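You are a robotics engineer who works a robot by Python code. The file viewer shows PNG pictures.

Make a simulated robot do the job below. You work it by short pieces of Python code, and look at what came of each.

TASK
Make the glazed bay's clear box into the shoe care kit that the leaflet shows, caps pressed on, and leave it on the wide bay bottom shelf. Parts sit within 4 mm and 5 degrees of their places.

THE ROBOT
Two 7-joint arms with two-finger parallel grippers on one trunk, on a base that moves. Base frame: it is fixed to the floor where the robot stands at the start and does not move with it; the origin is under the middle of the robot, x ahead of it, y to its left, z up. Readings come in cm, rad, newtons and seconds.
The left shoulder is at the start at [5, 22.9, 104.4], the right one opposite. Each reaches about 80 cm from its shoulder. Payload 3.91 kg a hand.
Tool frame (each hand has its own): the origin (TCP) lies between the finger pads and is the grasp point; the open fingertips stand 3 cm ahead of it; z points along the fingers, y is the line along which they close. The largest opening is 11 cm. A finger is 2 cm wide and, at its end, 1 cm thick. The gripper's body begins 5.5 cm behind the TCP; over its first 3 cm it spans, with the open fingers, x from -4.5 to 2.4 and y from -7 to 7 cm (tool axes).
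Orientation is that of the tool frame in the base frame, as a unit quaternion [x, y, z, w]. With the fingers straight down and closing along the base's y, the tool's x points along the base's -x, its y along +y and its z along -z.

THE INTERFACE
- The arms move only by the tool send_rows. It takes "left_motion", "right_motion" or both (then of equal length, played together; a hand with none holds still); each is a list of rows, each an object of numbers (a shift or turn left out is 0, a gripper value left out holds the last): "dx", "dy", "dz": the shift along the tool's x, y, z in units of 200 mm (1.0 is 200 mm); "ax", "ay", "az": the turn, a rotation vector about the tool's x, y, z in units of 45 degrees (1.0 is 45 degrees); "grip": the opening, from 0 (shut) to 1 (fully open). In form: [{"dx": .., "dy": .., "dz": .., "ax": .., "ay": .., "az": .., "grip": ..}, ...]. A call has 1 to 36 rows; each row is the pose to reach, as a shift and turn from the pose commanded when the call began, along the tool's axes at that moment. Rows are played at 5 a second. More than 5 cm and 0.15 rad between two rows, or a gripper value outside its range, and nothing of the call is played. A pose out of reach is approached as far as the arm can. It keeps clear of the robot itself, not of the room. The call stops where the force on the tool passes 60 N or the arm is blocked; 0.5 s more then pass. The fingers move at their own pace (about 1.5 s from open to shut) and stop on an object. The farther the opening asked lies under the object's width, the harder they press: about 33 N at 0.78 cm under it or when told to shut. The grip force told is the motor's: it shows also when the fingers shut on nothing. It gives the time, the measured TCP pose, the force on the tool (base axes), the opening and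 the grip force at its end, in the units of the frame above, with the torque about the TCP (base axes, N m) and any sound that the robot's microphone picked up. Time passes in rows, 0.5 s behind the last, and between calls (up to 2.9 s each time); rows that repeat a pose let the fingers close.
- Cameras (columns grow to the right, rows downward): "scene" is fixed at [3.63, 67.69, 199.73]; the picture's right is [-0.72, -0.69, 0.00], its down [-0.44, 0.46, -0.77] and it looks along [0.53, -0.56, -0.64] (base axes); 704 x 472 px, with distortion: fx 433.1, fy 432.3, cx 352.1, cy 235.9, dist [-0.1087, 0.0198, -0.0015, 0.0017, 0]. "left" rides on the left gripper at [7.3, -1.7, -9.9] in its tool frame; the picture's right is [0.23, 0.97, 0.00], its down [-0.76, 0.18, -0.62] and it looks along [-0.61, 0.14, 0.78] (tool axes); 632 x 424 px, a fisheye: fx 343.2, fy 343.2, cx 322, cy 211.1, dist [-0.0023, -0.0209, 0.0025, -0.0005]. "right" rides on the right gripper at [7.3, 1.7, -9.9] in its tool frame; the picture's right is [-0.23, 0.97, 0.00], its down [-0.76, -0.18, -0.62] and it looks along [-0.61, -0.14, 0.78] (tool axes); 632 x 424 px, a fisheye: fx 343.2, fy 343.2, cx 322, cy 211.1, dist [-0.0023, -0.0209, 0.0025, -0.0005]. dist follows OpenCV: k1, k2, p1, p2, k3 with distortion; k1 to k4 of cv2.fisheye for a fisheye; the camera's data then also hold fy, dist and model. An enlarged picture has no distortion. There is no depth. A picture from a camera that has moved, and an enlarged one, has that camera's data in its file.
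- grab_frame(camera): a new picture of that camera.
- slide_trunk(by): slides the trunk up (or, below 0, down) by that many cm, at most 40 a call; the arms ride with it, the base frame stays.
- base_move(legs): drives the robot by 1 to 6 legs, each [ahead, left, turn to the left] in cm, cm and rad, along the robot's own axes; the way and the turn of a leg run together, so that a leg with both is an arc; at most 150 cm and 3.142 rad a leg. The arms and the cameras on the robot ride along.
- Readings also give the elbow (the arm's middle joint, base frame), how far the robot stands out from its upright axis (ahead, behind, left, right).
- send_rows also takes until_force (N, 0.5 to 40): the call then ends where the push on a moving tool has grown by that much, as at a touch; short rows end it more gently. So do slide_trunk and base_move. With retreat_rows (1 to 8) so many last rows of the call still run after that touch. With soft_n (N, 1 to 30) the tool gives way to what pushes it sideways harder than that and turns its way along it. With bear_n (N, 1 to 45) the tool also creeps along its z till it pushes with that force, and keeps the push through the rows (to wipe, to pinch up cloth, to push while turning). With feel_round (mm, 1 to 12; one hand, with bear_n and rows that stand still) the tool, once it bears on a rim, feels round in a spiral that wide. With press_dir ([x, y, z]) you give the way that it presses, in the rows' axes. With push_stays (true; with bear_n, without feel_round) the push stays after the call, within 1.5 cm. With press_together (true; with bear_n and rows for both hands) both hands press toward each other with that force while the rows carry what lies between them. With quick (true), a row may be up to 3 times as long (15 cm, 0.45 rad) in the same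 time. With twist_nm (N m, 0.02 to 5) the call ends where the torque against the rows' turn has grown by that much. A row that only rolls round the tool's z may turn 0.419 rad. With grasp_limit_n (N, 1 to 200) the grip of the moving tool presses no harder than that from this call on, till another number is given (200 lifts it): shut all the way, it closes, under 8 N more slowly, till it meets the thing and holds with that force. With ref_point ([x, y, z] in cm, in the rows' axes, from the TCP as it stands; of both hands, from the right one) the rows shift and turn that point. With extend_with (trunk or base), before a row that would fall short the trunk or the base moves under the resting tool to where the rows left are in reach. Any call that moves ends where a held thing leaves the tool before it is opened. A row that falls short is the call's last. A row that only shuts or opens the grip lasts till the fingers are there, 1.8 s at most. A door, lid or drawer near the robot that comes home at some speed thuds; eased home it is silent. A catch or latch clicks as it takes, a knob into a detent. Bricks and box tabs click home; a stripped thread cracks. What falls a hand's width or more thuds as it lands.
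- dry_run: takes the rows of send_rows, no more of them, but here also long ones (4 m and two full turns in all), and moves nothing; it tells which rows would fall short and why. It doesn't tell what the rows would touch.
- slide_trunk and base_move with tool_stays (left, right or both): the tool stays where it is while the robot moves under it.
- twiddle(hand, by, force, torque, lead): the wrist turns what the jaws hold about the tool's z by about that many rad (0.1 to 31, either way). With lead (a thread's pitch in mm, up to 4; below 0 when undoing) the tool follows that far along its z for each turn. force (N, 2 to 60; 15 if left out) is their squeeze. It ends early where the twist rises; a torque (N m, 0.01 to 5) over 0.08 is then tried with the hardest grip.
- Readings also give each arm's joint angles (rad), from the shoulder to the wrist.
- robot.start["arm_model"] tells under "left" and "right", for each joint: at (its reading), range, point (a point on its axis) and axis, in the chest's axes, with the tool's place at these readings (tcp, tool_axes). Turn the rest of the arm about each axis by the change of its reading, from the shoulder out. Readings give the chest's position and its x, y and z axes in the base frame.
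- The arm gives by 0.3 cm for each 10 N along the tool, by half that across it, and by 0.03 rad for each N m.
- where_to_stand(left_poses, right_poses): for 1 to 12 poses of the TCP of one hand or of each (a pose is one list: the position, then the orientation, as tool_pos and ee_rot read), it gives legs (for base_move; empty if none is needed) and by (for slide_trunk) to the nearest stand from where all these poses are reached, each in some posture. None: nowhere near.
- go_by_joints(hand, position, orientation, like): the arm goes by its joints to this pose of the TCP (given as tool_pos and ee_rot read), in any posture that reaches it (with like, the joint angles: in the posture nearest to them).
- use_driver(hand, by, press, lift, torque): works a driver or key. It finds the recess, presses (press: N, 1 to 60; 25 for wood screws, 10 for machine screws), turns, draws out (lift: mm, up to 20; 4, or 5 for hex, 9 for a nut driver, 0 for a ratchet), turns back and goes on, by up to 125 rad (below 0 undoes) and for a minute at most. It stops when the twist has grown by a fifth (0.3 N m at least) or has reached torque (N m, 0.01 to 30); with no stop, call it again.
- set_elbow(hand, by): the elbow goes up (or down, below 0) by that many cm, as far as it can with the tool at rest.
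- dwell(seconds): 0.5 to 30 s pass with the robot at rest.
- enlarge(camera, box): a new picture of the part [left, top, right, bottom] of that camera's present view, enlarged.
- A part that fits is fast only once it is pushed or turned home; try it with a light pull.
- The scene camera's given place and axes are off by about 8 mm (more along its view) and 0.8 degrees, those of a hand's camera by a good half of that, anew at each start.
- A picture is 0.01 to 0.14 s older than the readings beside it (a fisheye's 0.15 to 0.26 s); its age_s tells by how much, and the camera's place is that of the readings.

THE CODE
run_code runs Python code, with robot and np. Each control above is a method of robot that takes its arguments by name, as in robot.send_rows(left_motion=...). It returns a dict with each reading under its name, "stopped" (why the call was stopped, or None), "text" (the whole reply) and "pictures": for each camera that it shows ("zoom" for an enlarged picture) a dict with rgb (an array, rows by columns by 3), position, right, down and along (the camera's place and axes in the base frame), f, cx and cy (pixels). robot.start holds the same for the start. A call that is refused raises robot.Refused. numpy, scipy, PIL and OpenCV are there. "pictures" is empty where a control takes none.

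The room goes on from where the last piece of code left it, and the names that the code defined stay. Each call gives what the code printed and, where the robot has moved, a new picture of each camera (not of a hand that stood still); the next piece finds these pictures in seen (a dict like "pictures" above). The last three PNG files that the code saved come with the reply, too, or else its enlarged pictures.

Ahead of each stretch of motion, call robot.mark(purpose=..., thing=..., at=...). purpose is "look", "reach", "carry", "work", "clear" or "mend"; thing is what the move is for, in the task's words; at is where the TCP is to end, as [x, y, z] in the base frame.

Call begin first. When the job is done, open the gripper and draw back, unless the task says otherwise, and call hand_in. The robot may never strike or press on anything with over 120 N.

Request:
begin()

```text
The code runs in /workdir/runs/start0.
t: 0.0
left_tool_pos: [26.18, 12.13, 127.69]
left_ee_rot: [0.0, 1.0, -0.001, -0.001]
left_force: [-0.4, -0.4, 0.0]
left_ft_torque: [0.03, -0.01, 0.01]
left_width: 11.0
left_grip_force: 0.1
left_joint angles: [2.908, 0.447, -1.92, 1.442, -0.412, 2.011, -2.091]
left_elbow: [12.39, 34.72, 132.13]
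right_tool_pos: [33.64, -10.42, 124.47]
right_ee_rot: [-0.001, 1.0, 0.0, 0.0]
right_force: [0.3, 0.0, -0.4]
right_ft_torque: [0.01, 0.04, -0.04]
right_width: 11.0
right_grip_force: 0.1
right_joint angles: [2.594, 0.407, -1.705, 1.356, -0.67, 2.011, -2.044]
right_elbow: [20.19, -33.65, 129.13]
trunk travel left (down, up): [-26.4, 23.9]
robot x, y, heading: [-0.01, -0.16, 0.001]
stands out: [38.3, 29.5, 41.7, 40.0]
chest position: [-0.01, -0.04, 104.48]
chest axes: [[1.0, 0.0, 0.0], [0.0, 1.0, 0.0], [0.0, 0.0, 1.0]]
at 0 s; pictures: scene, right, left
```

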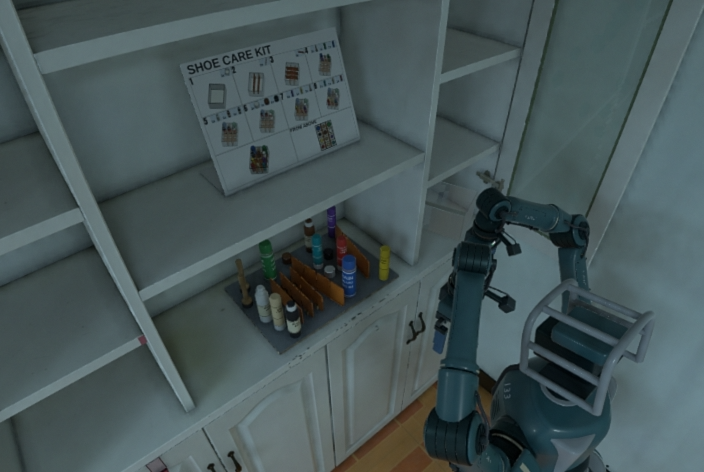

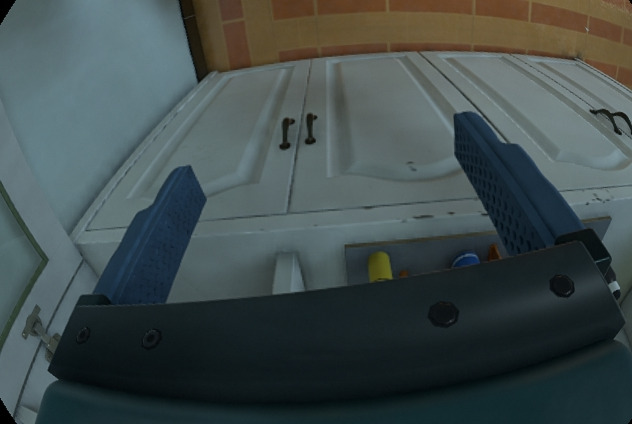

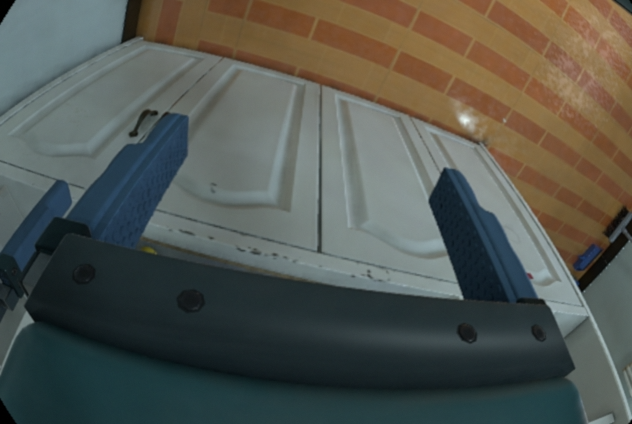

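```python
from PIL import Image
import cv2, json
print(robot.start.keys())
print(robot.start["arm_model"])
r=robot.enlarge(camera="scene", box=[170,20,370,200])
print(r['text']); 
z=r['pictures']['zoom']; print({k:v for k,v in z.items() if k!='rgb'}, z['rgb'].shape)
Image.fromarray(z['rgb']).save('a.png')
r=robot.enlarge(camera="scene", box=[215,195,410,360])
Image.fromarray(r['pictures']['zoom']['rgb']).save('b.png')
r=robot.enlarge(camera="scene", box=[400,130,540,270])
Image.fromarray(r['pictures']['zoom']['rgb']).save('c.png')
```

```text
dict_keys(['stopped', 'text', 't', 'left_tool_pos', 'left_ee_rot', 'left_force', 'left_ft_torque', 'left_width', 'left_grip_force', 'left_joint angles', 'left_elbow', 'right_tool_pos', 'right_ee_rot', 'right_force', 'right_ft_torque', 'right_width', 'right_grip_force', 'right_joint angles', 'right_elbow', 'trunk travel left (down, up)', 'robot x, y, heading', 'stands out', 'chest position', 'chest axes', 'pictures', 'arm_model'])
{'left': {'at': [2.90719, 0.44715, -1.91969, 1.44182, -0.41155, 2.00992, -2.09125], 'range': [[-1.15192, 2.96706], [-0.40143, 2.56563], [-2.56563, 2.56563], [0.03491, 2.51327], [-2.86234, 2.86234], [-2.00713, 2.00713], [-3.00197, 3.00197]], 'point': [[5.0, 16.46, 0.0], [5.0, 22.9, 0.0], [6.95, 26.92, 8.16], [12.35, 34.61, 27.82], [16.97, 28.15, 33.57], [26.16, 12.14, 42.26], [26.16, 12.14, 36.76]], 'axis': [[0.0, -1.0, 0.0], [-0.9727, 0.0, 0.2322], [-0.2094, -0.4324, -0.877], [0.8798, 0.3082, -0.362], [-0.4502, 0.7847, -0.4261], [0.8674, 0.4976, -0.0001], [-0.0004, 0.0009, 1.0]], 'slides': [False, False, False, False, False, False, False], 'tcp': [26.17, 12.13, 23.26], 'tool_axes': [[-1.0, -0.0004, -0.0004], [-0.0004, 1.0, -0.0009], [0.0004, -0.0009, -1.0]]}, 'right': {'at': [2.59338, 0.40719, -1.70554, 1.35699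, -0.66933, 2.00992, -2.0443], 'range': [[-1.15192, 2.96706], [-0.40143, 2.56563], [-2.56563, 2.56563], [0.03491, 2.51327], [-2.86234, 2.86234], [-2.00713, 2.00713], [-3.00197, 3.00197]], 'point': [[5.0, -16.46, 0.0], [5.0, -22.9, 0.0], [9.45, -26.58, 7.29], [20.47, -33.36, 24.82], [25.24, -26.79, 30.32], [33.68, -10.36, 39.0], [33.68, -10.36, 33.5]], 'axis': [[0.0, -1.0, 0.0], [0.8535, 0.0, -0.5212], [0.4786, -0.396, 0.7837], [-0.818, 0.1234, 0.5619], [0.4135, 0.8052, 0.4251], [-0.8896, 0.4567, 0.0003], [-0.0003, 0.0001, -1.0]], 'slides': [False, False, False, False, False, False, False], 'tcp': [33.67, -10.36, 20.0], 'tool_axes': [[-1.0, 0.0008, 0.0003], [0.0008, 1.0, 0.0001], [-0.0003, 0.0001, -1.0]]}}
2.49 times; it has an f, cx and cy of its own
{'position': array([  3.63,  67.69, 199.73]), 'right': array([-0.724 , -0.6898,  0.    ]), 'down': array([-0.4411,  0.463 , -0.7688]), 'along': array([ 0.5303, -0.5566, -0.6395]), 'f': 1076.7, 'cx': 567.2, 'cy': 563.0, 'age_s': 0.109} (474, 704, 3)
at 0 s; pictures: a.png, b.png, c.png
```

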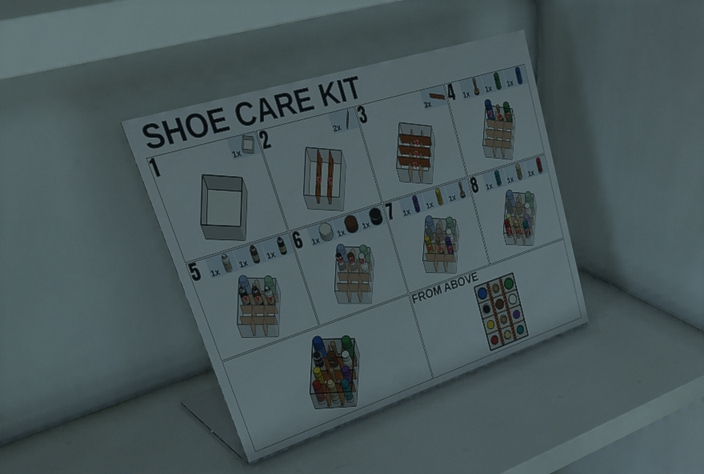

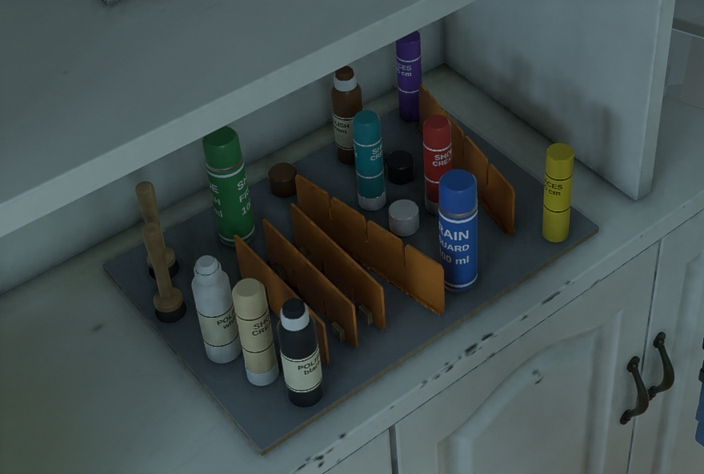

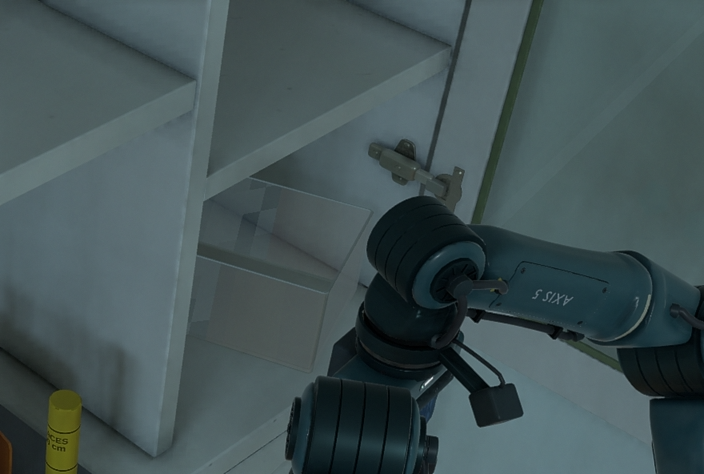

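```python
def zoom(cam, box, name=None, gain=1.0):
    r=robot.enlarge(camera=cam, box=box)
    z=r['pictures']['zoom']
    if name:
        im=np.clip(z['rgb'].astype(float)*gain,0,255).astype(np.uint8)
        Image.fromarray(im).save(name)
    return z
def up(im,s): return cv2.resize(im,None,fx=s,fy=s,interpolation=cv2.INTER_CUBIC)
def sv(z,name,gain=2.0,s=1.5):
    im=z['rgb'] if isinstance(z,dict) else z
    im=np.clip(im.astype(float)*gain,0,255).astype(np.uint8)
    Image.fromarray(up(im,s) if s!=1 else im).save(name)
z=zoom("scene",[180,50,280,120]); sv(z,'a.png',2,2)
z=zoom("scene",[255,30,355,100]); sv(z,'b.png',2,2)
z=zoom("scene",[195,90,295,160]); sv(z,'c.png',2,2)
```

```text
at 0 s; pictures: a.png, b.png, c.png
```

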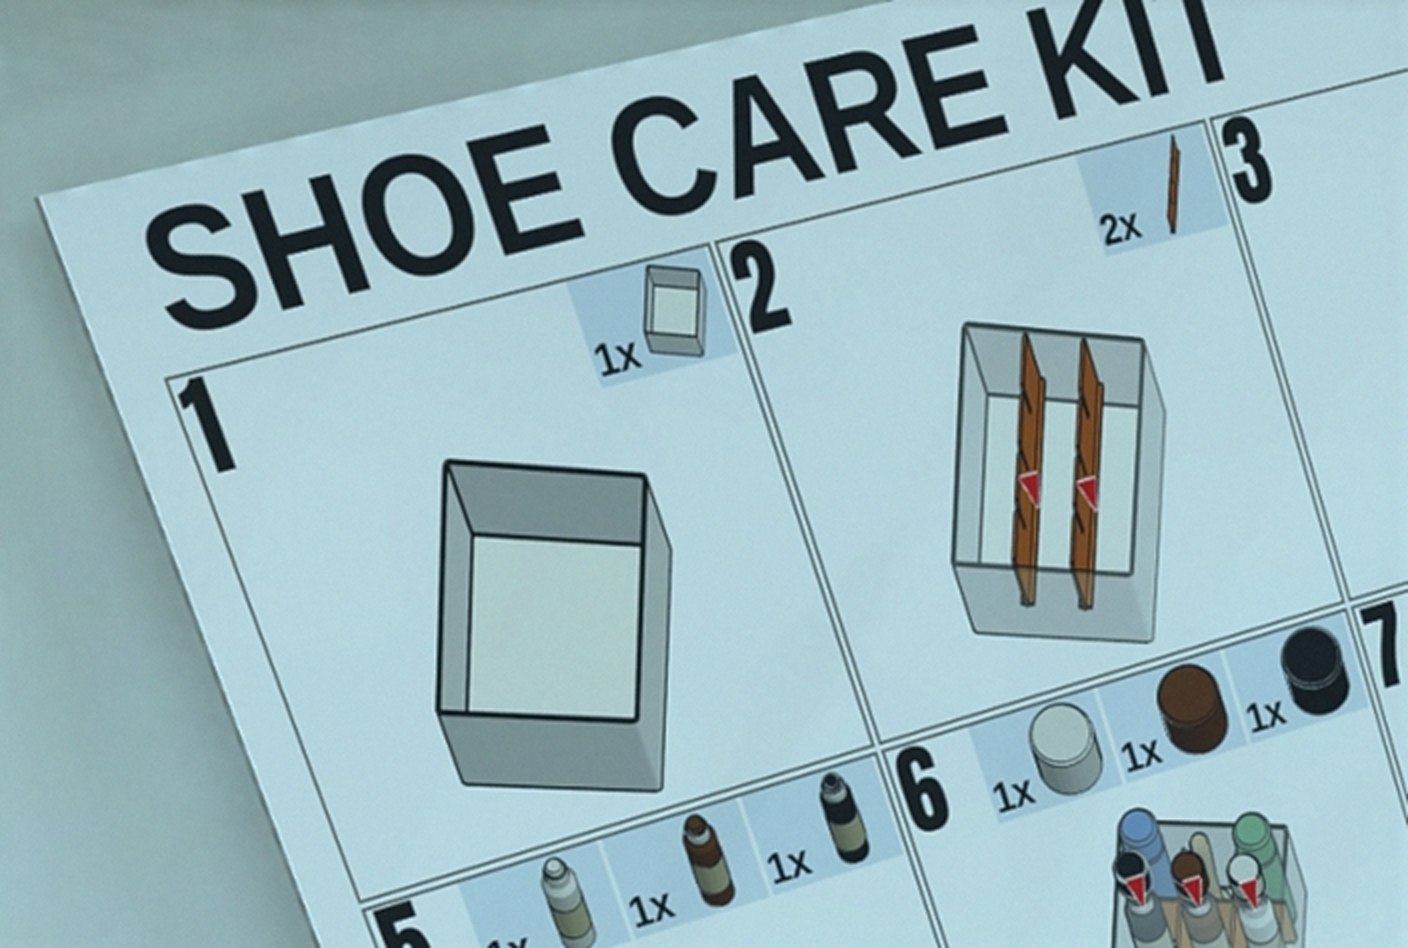

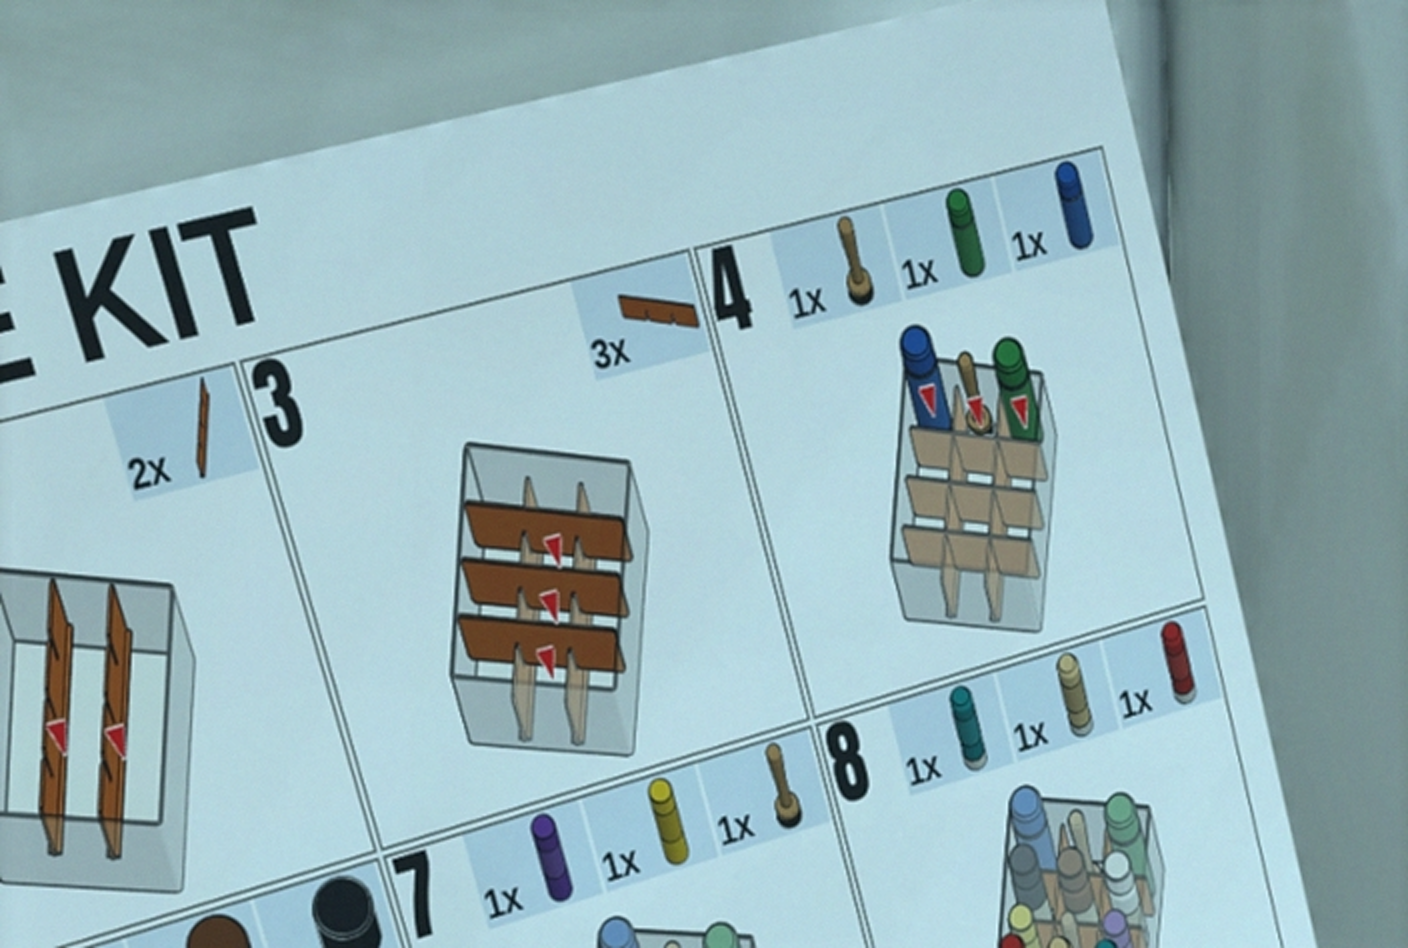

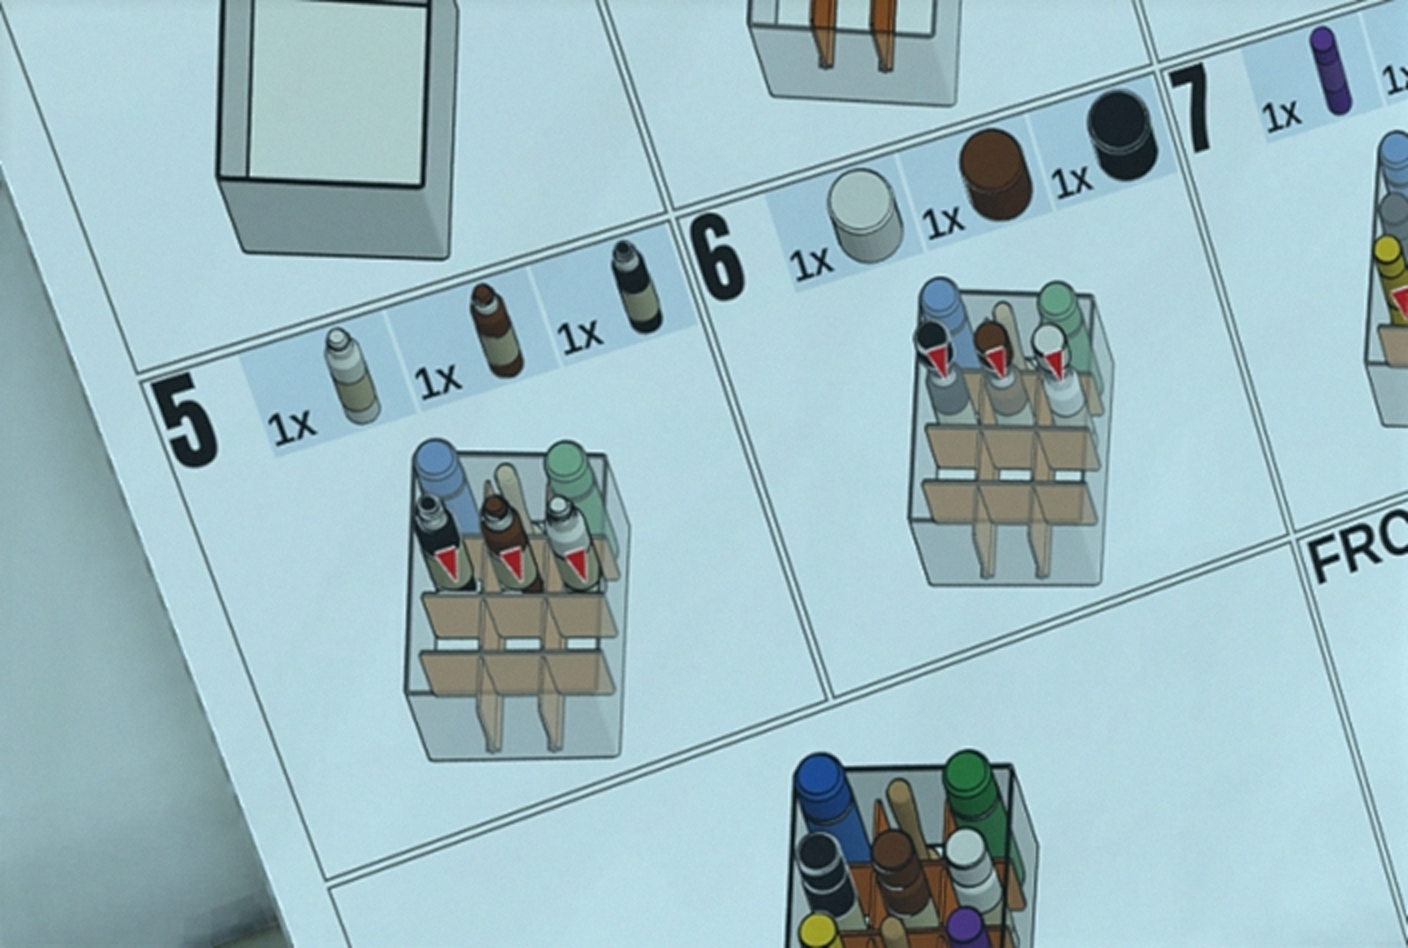

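```python
z=zoom("scene",[270,70,360,130]); sv(z,'a.png',2,2)
z=zoom("scene",[285,110,360,160]); sv(z,'b.png',2.2,2)
z=zoom("scene",[225,135,300,185]); sv(z,'c.png',2.2,2)
```

```text
at 0 s; pictures: a.png, b.png, c.png
```

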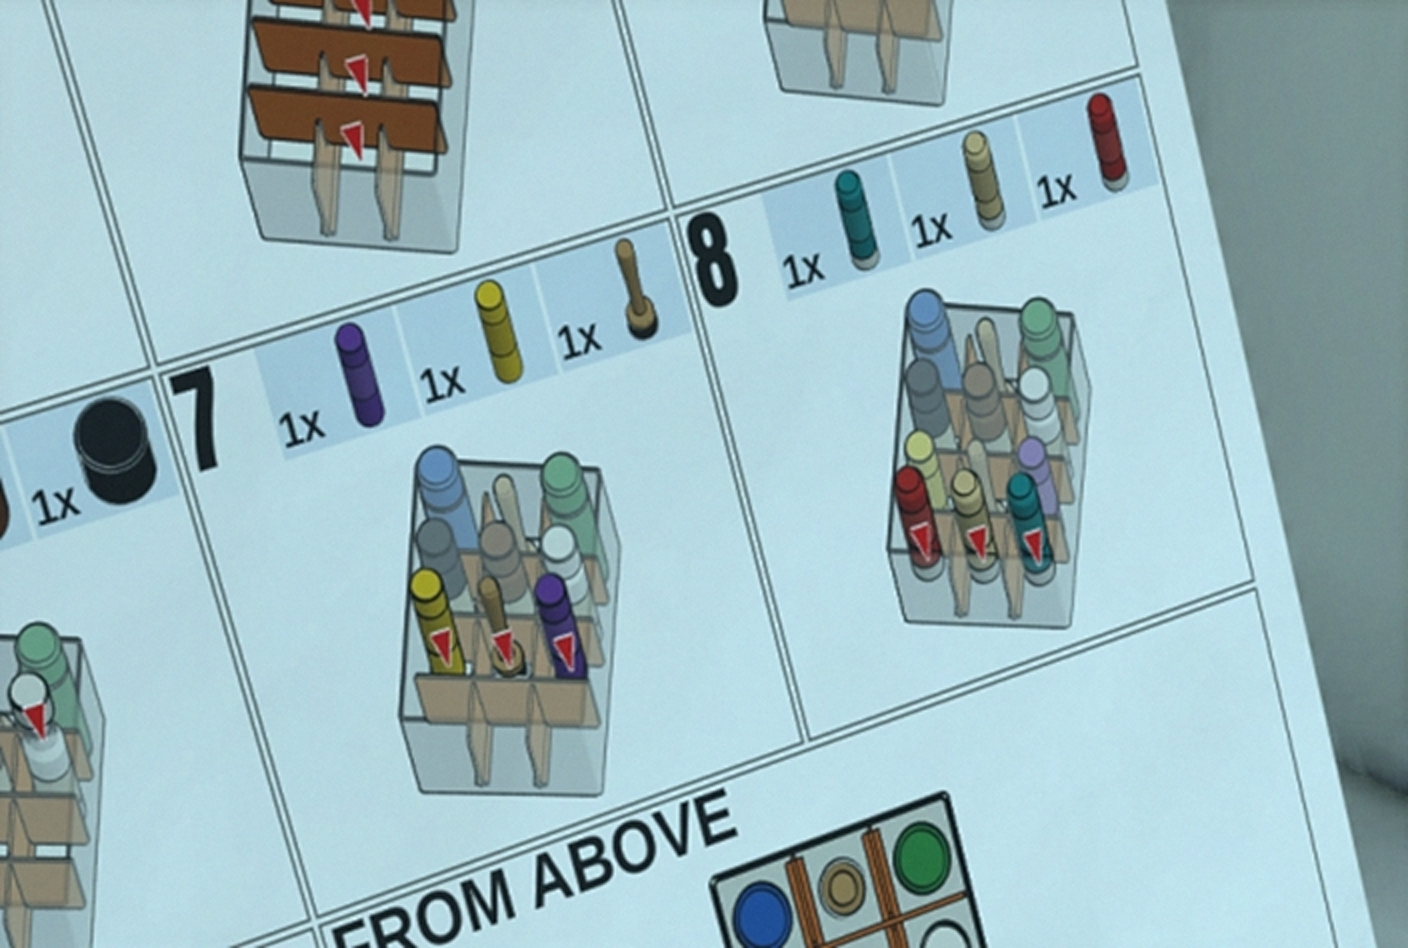

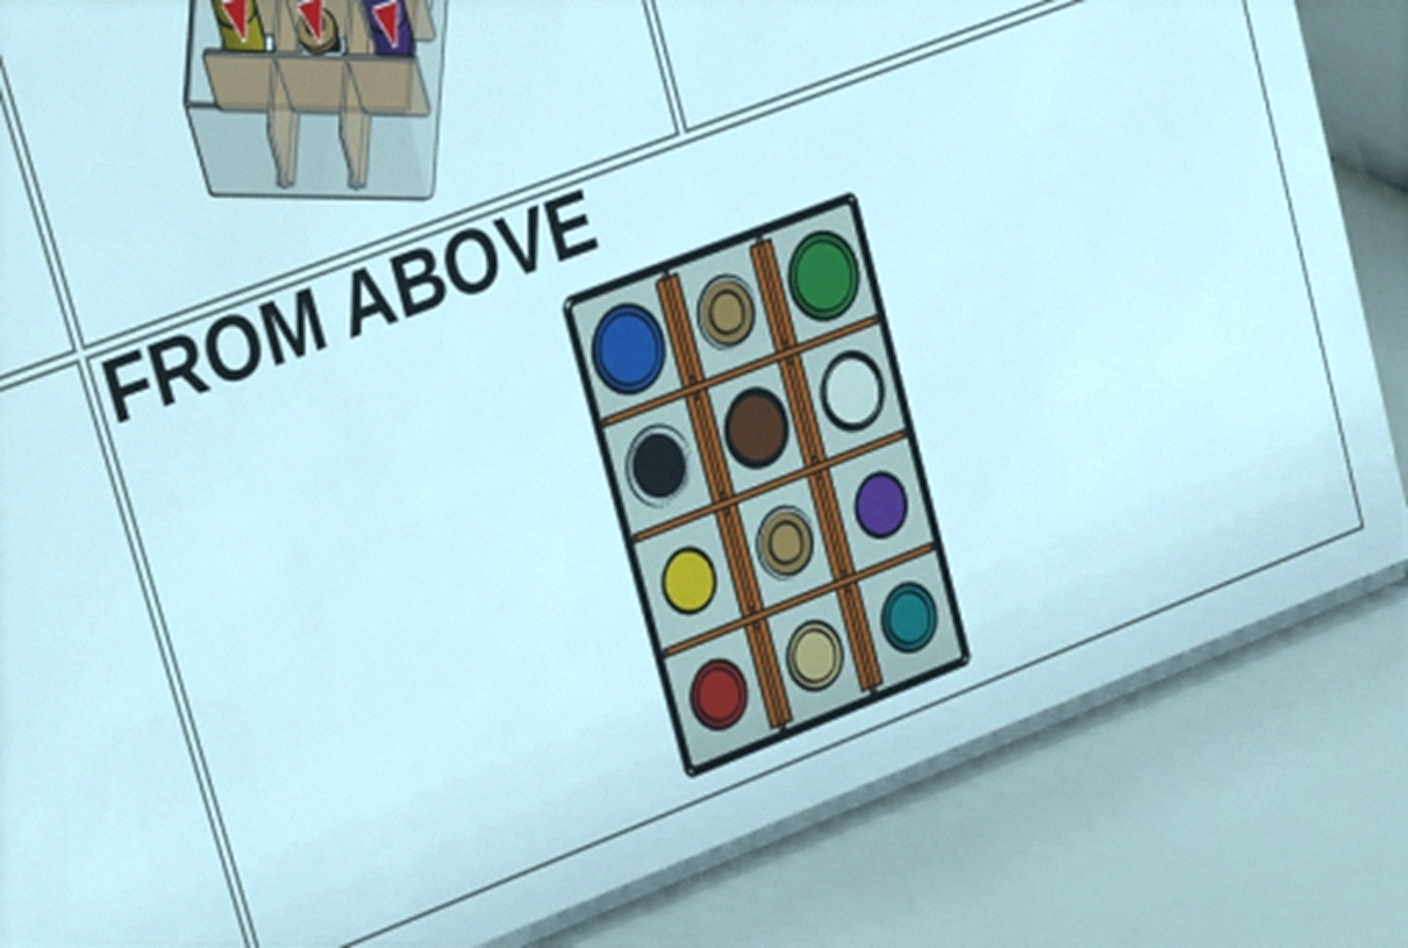

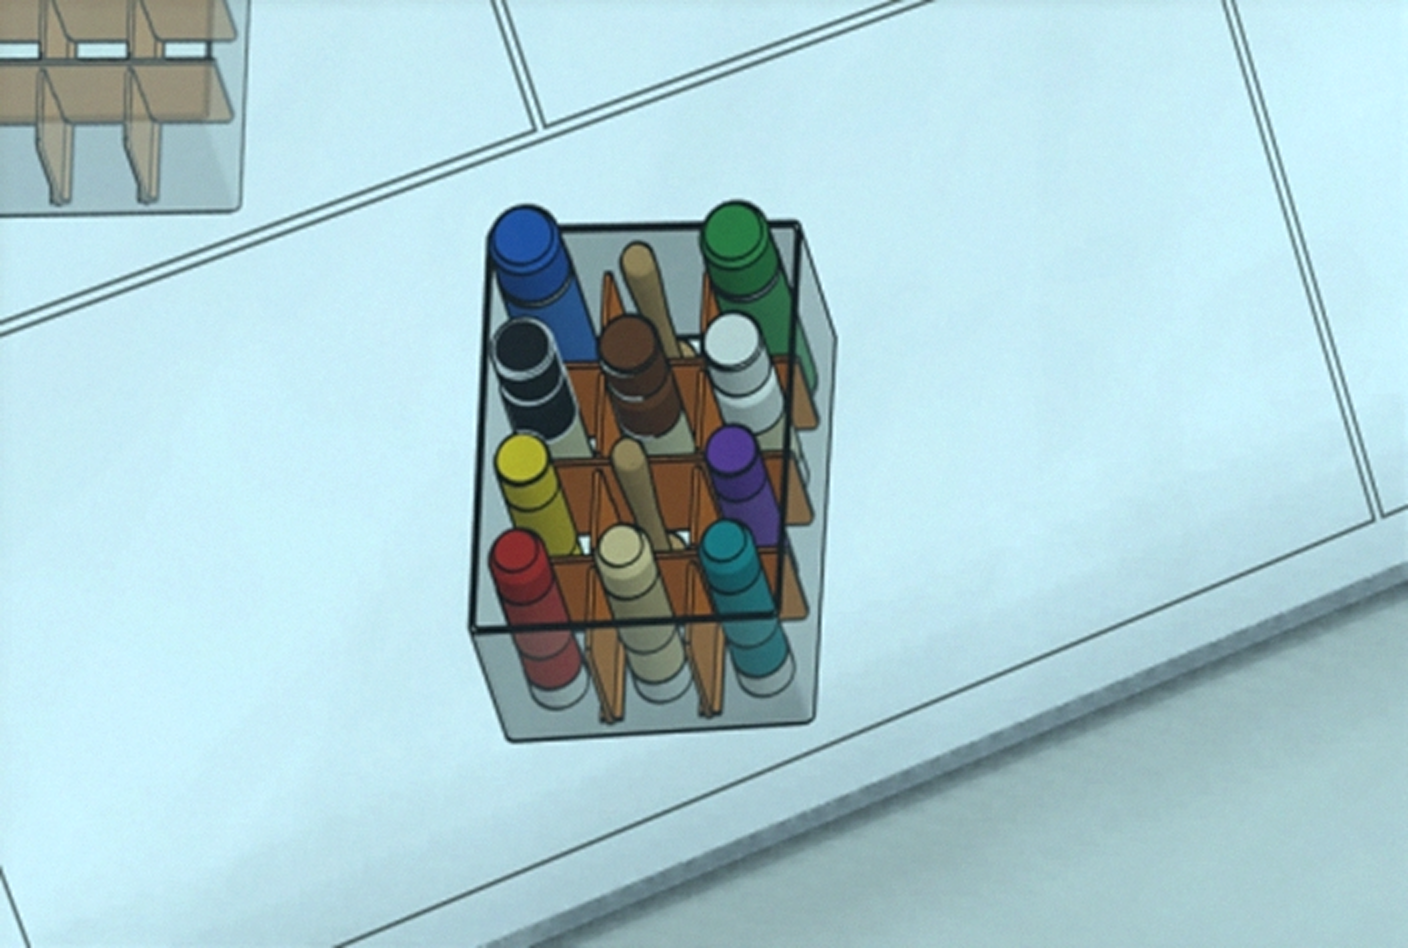

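```python
z=zoom("scene",[220,245,340,355]); sv(z,'a.png',2.6,2)
z=zoom("scene",[280,200,400,310]); sv(z,'b.png',2.6,2)
z=zoom("scene",[265,255,355,330]); sv(z,'c.png',2.8,2)
```

```text
at 0 s; pictures: a.png, b.png, c.png
```

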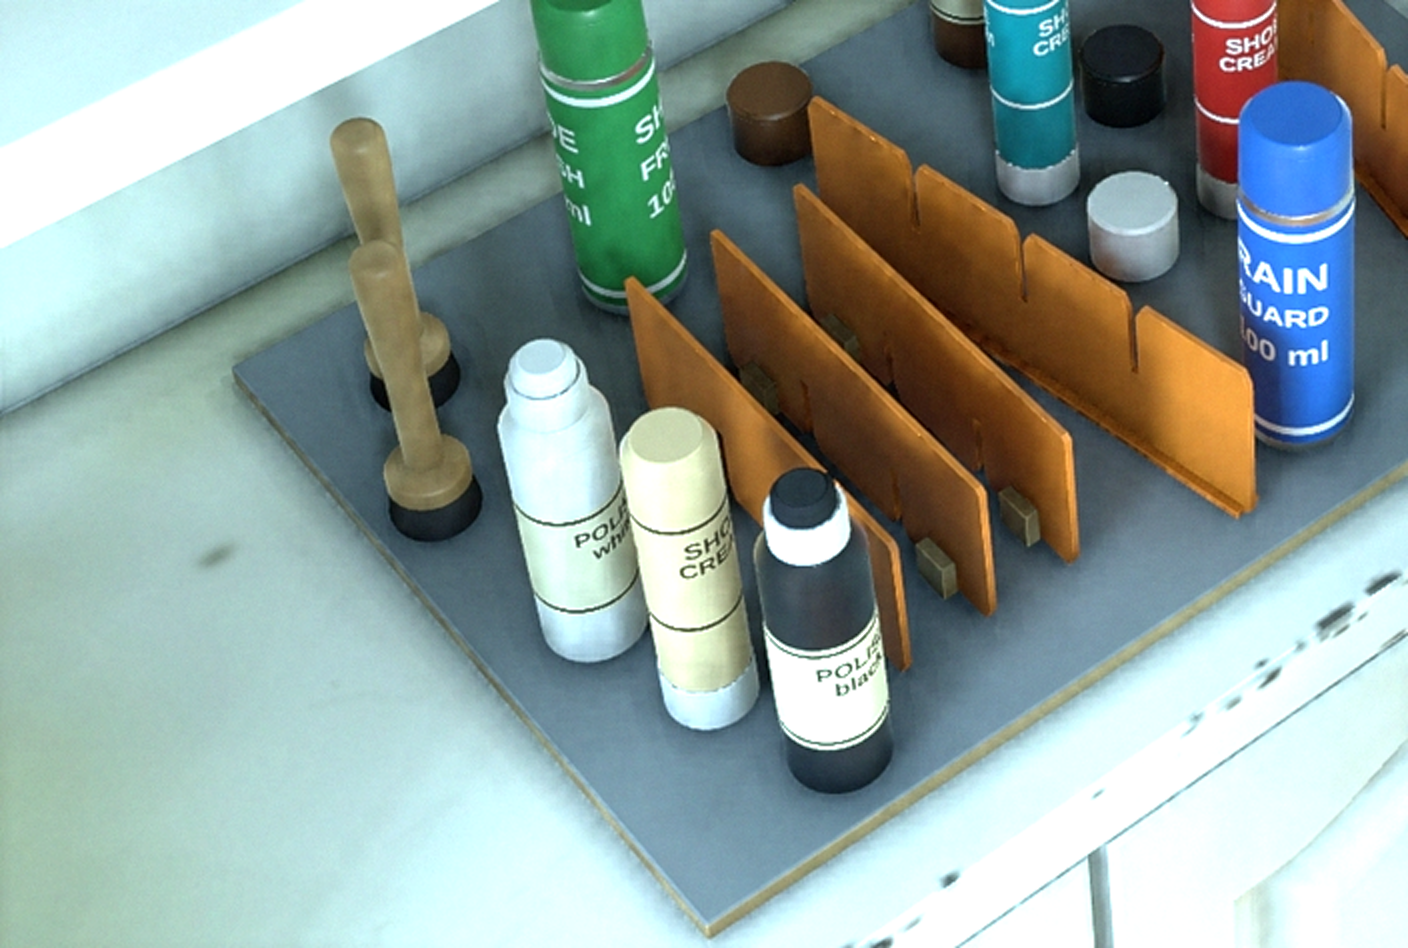

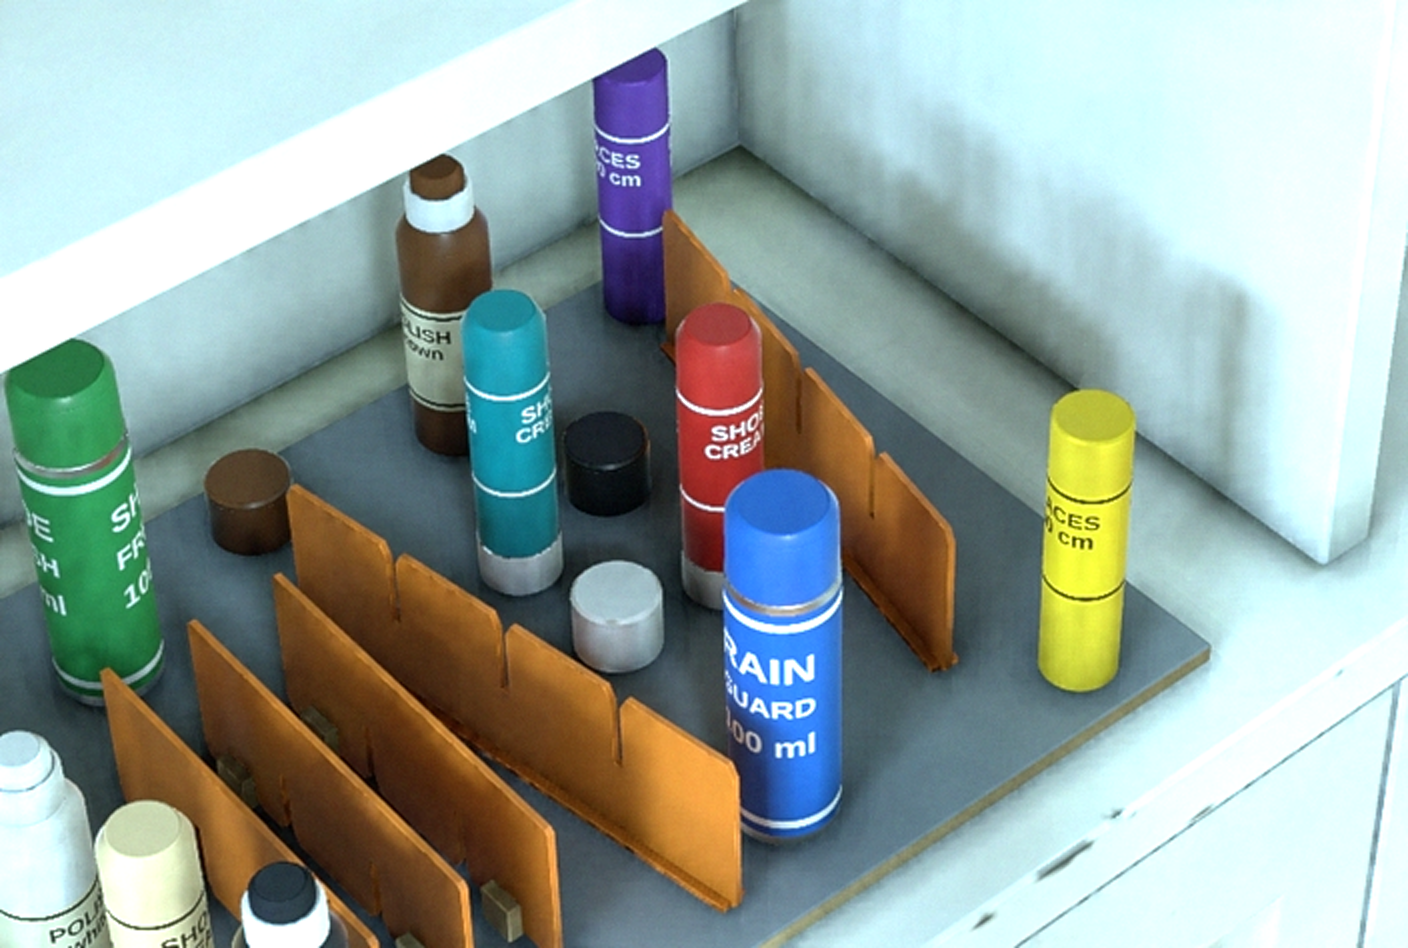

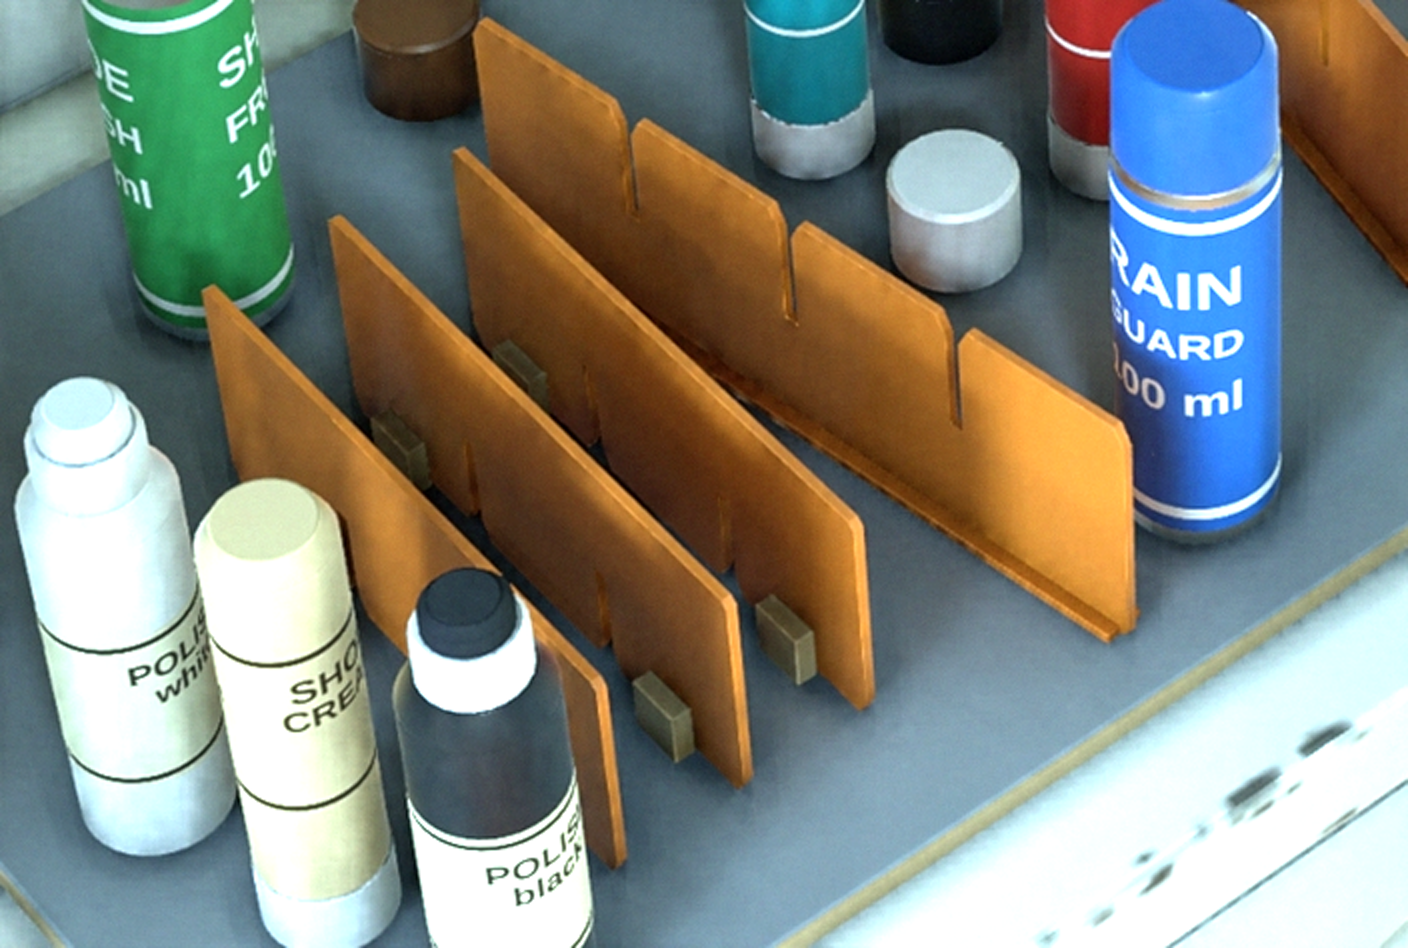

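```python
from scipy.spatial.transform import Rotation as Rot
from scipy.optimize import least_squares
np.set_printoptions(precision=3,suppress=True,linewidth=160)
P0=robot.start['pictures']
for k in P0: print(k,{a:b for a,b in P0[k].items() if a!='rgb'})
def camR(p): return np.array([p['right'],p['down'],p['along']],float)
def ray(p,uv):
    uv=np.array(uv,float).reshape(-1,1,2)
    K=np.array([[p['f'],0,p['cx']],[0,p.get('fy',p['f']),p['cy']],[0,0,1.]])
    if p.get('dist') is not None:
        D=np.array(p['dist'],float)
        if 'fish' in str(p.get('model','')): n=cv2.fisheye.undistortPoints(uv,K,D)
        else: n=cv2.undistortPointsIter(uv,K,D,None,None,(3,100,1e-9))
    else: n=(uv-[p['cx'],p['cy']])/[K[0,0],K[1,1]]
    n=n.reshape(-1,2); d=np.c_[n,np.ones(len(n))]@camR(p)
    d/=np.linalg.norm(d,axis=1)[:,None]
    return d if len(d)>1 else d[0]
def proj(p,X):
    X=np.array(X,float).reshape(-1,3); c=(X-p['position'])@camR(p).T
    K=np.array([[p['f'],0,p['cx']],[0,p.get('fy',p['f']),p['cy']],[0,0,1.]])
    if p.get('dist') is not None:
        D=np.array(p['dist'],float)
        if 'fish' in str(p.get('model','')):
            r=np.hypot(c[:,0],c[:,1]); th=np.arctan2(r,c[:,2]); td=th*(1+D[0]*th**2+D[1]*th**4+D[2]*th**6+D[3]*th**8)
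            s=td/np.maximum(r,1e-9); uv=np.c_[K[0,0]*s*c[:,0]+K[0,2],K[1,1]*s*c[:,1]+K[1,2]]
        else: uv=cv2.projectPoints(c,np.zeros(3),np.zeros(3),K,D)[0].reshape(-1,2)
    else: uv=c[:,:2]/c[:,2:]*[K[0,0],K[1,1]]+[p['cx'],p['cy']]
    return uv if len(uv)>1 else uv[0]
def onplane(p,uv,val,ax=2):
    d=np.atleast_2d(ray(p,uv)); o=np.array(p['position'],float)
    t=(val-o[ax])/d[:,ax]; X=o+d*t[:,None]
    return X if len(X)>1 else X[0]
def tri(obs):
    A=np.zeros((3,3));b=np.zeros(3);L=[]
    for p,uv in obs:
        d=ray(p,uv);o=np.array(p['position'],float);M=np.eye(3)-np.outer(d,d);A+=M;b+=M@o;L.append((M,o))
    X=np.linalg.solve(A,b)
    return X,[round(float(np.linalg.norm(M@(X-o))),2) for M,o in L]
zr=zoom("right",[250,190,630,320]); sv(zr,'a.png',2,2)
zr2=zoom("right",[0,150,330,400]); sv(zr2,'b.png',2,2)
sv(P0['scene'],'c.png',2,2)
```

```text
scene {'position': array([  3.63,  67.69, 199.73]), 'right': array([-0.724, -0.69 ,  0.   ]), 'down': array([-0.441,  0.463, -0.769]), 'along': array([ 0.53 , -0.557, -0.639]), 'f': 433.1, 'cx': 352.1, 'cy': 235.9, 'fy': 432.3, 'dist': array([-0.109,  0.02 , -0.002,  0.002,  0.   ]), 'model': 'radial', 'age_s': 0.109}
right {'position': array([ 26.25,  -8.7 , 134.33]), 'right': array([0.229, 0.974, 0.001]), 'down': array([ 0.761, -0.179,  0.624]), 'along': array([ 0.608, -0.142, -0.781]), 'f': 343.2, 'cx': 322.0, 'cy': 211.1, 'fy': 343.2, 'dist': array([-0.002, -0.021,  0.003, -0.001]), 'model': 'fisheye', 'age_s': 0.24}
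left {'position': array([ 18.92,  10.37, 137.73]), 'right': array([-0.228,  0.974,  0.   ]), 'down': array([0.762, 0.178, 0.623]), 'along': array([ 0.607,  0.142, -0.782]), 'f': 343.2, 'cx': 322.0, 'cy': 211.1, 'fy': 343.2, 'dist': array([-0.002, -0.021,  0.003, -0.001]), 'model': 'fisheye', 'age_s': 0.151}
at 0 s; pictures: a.png, b.png, c.png
```

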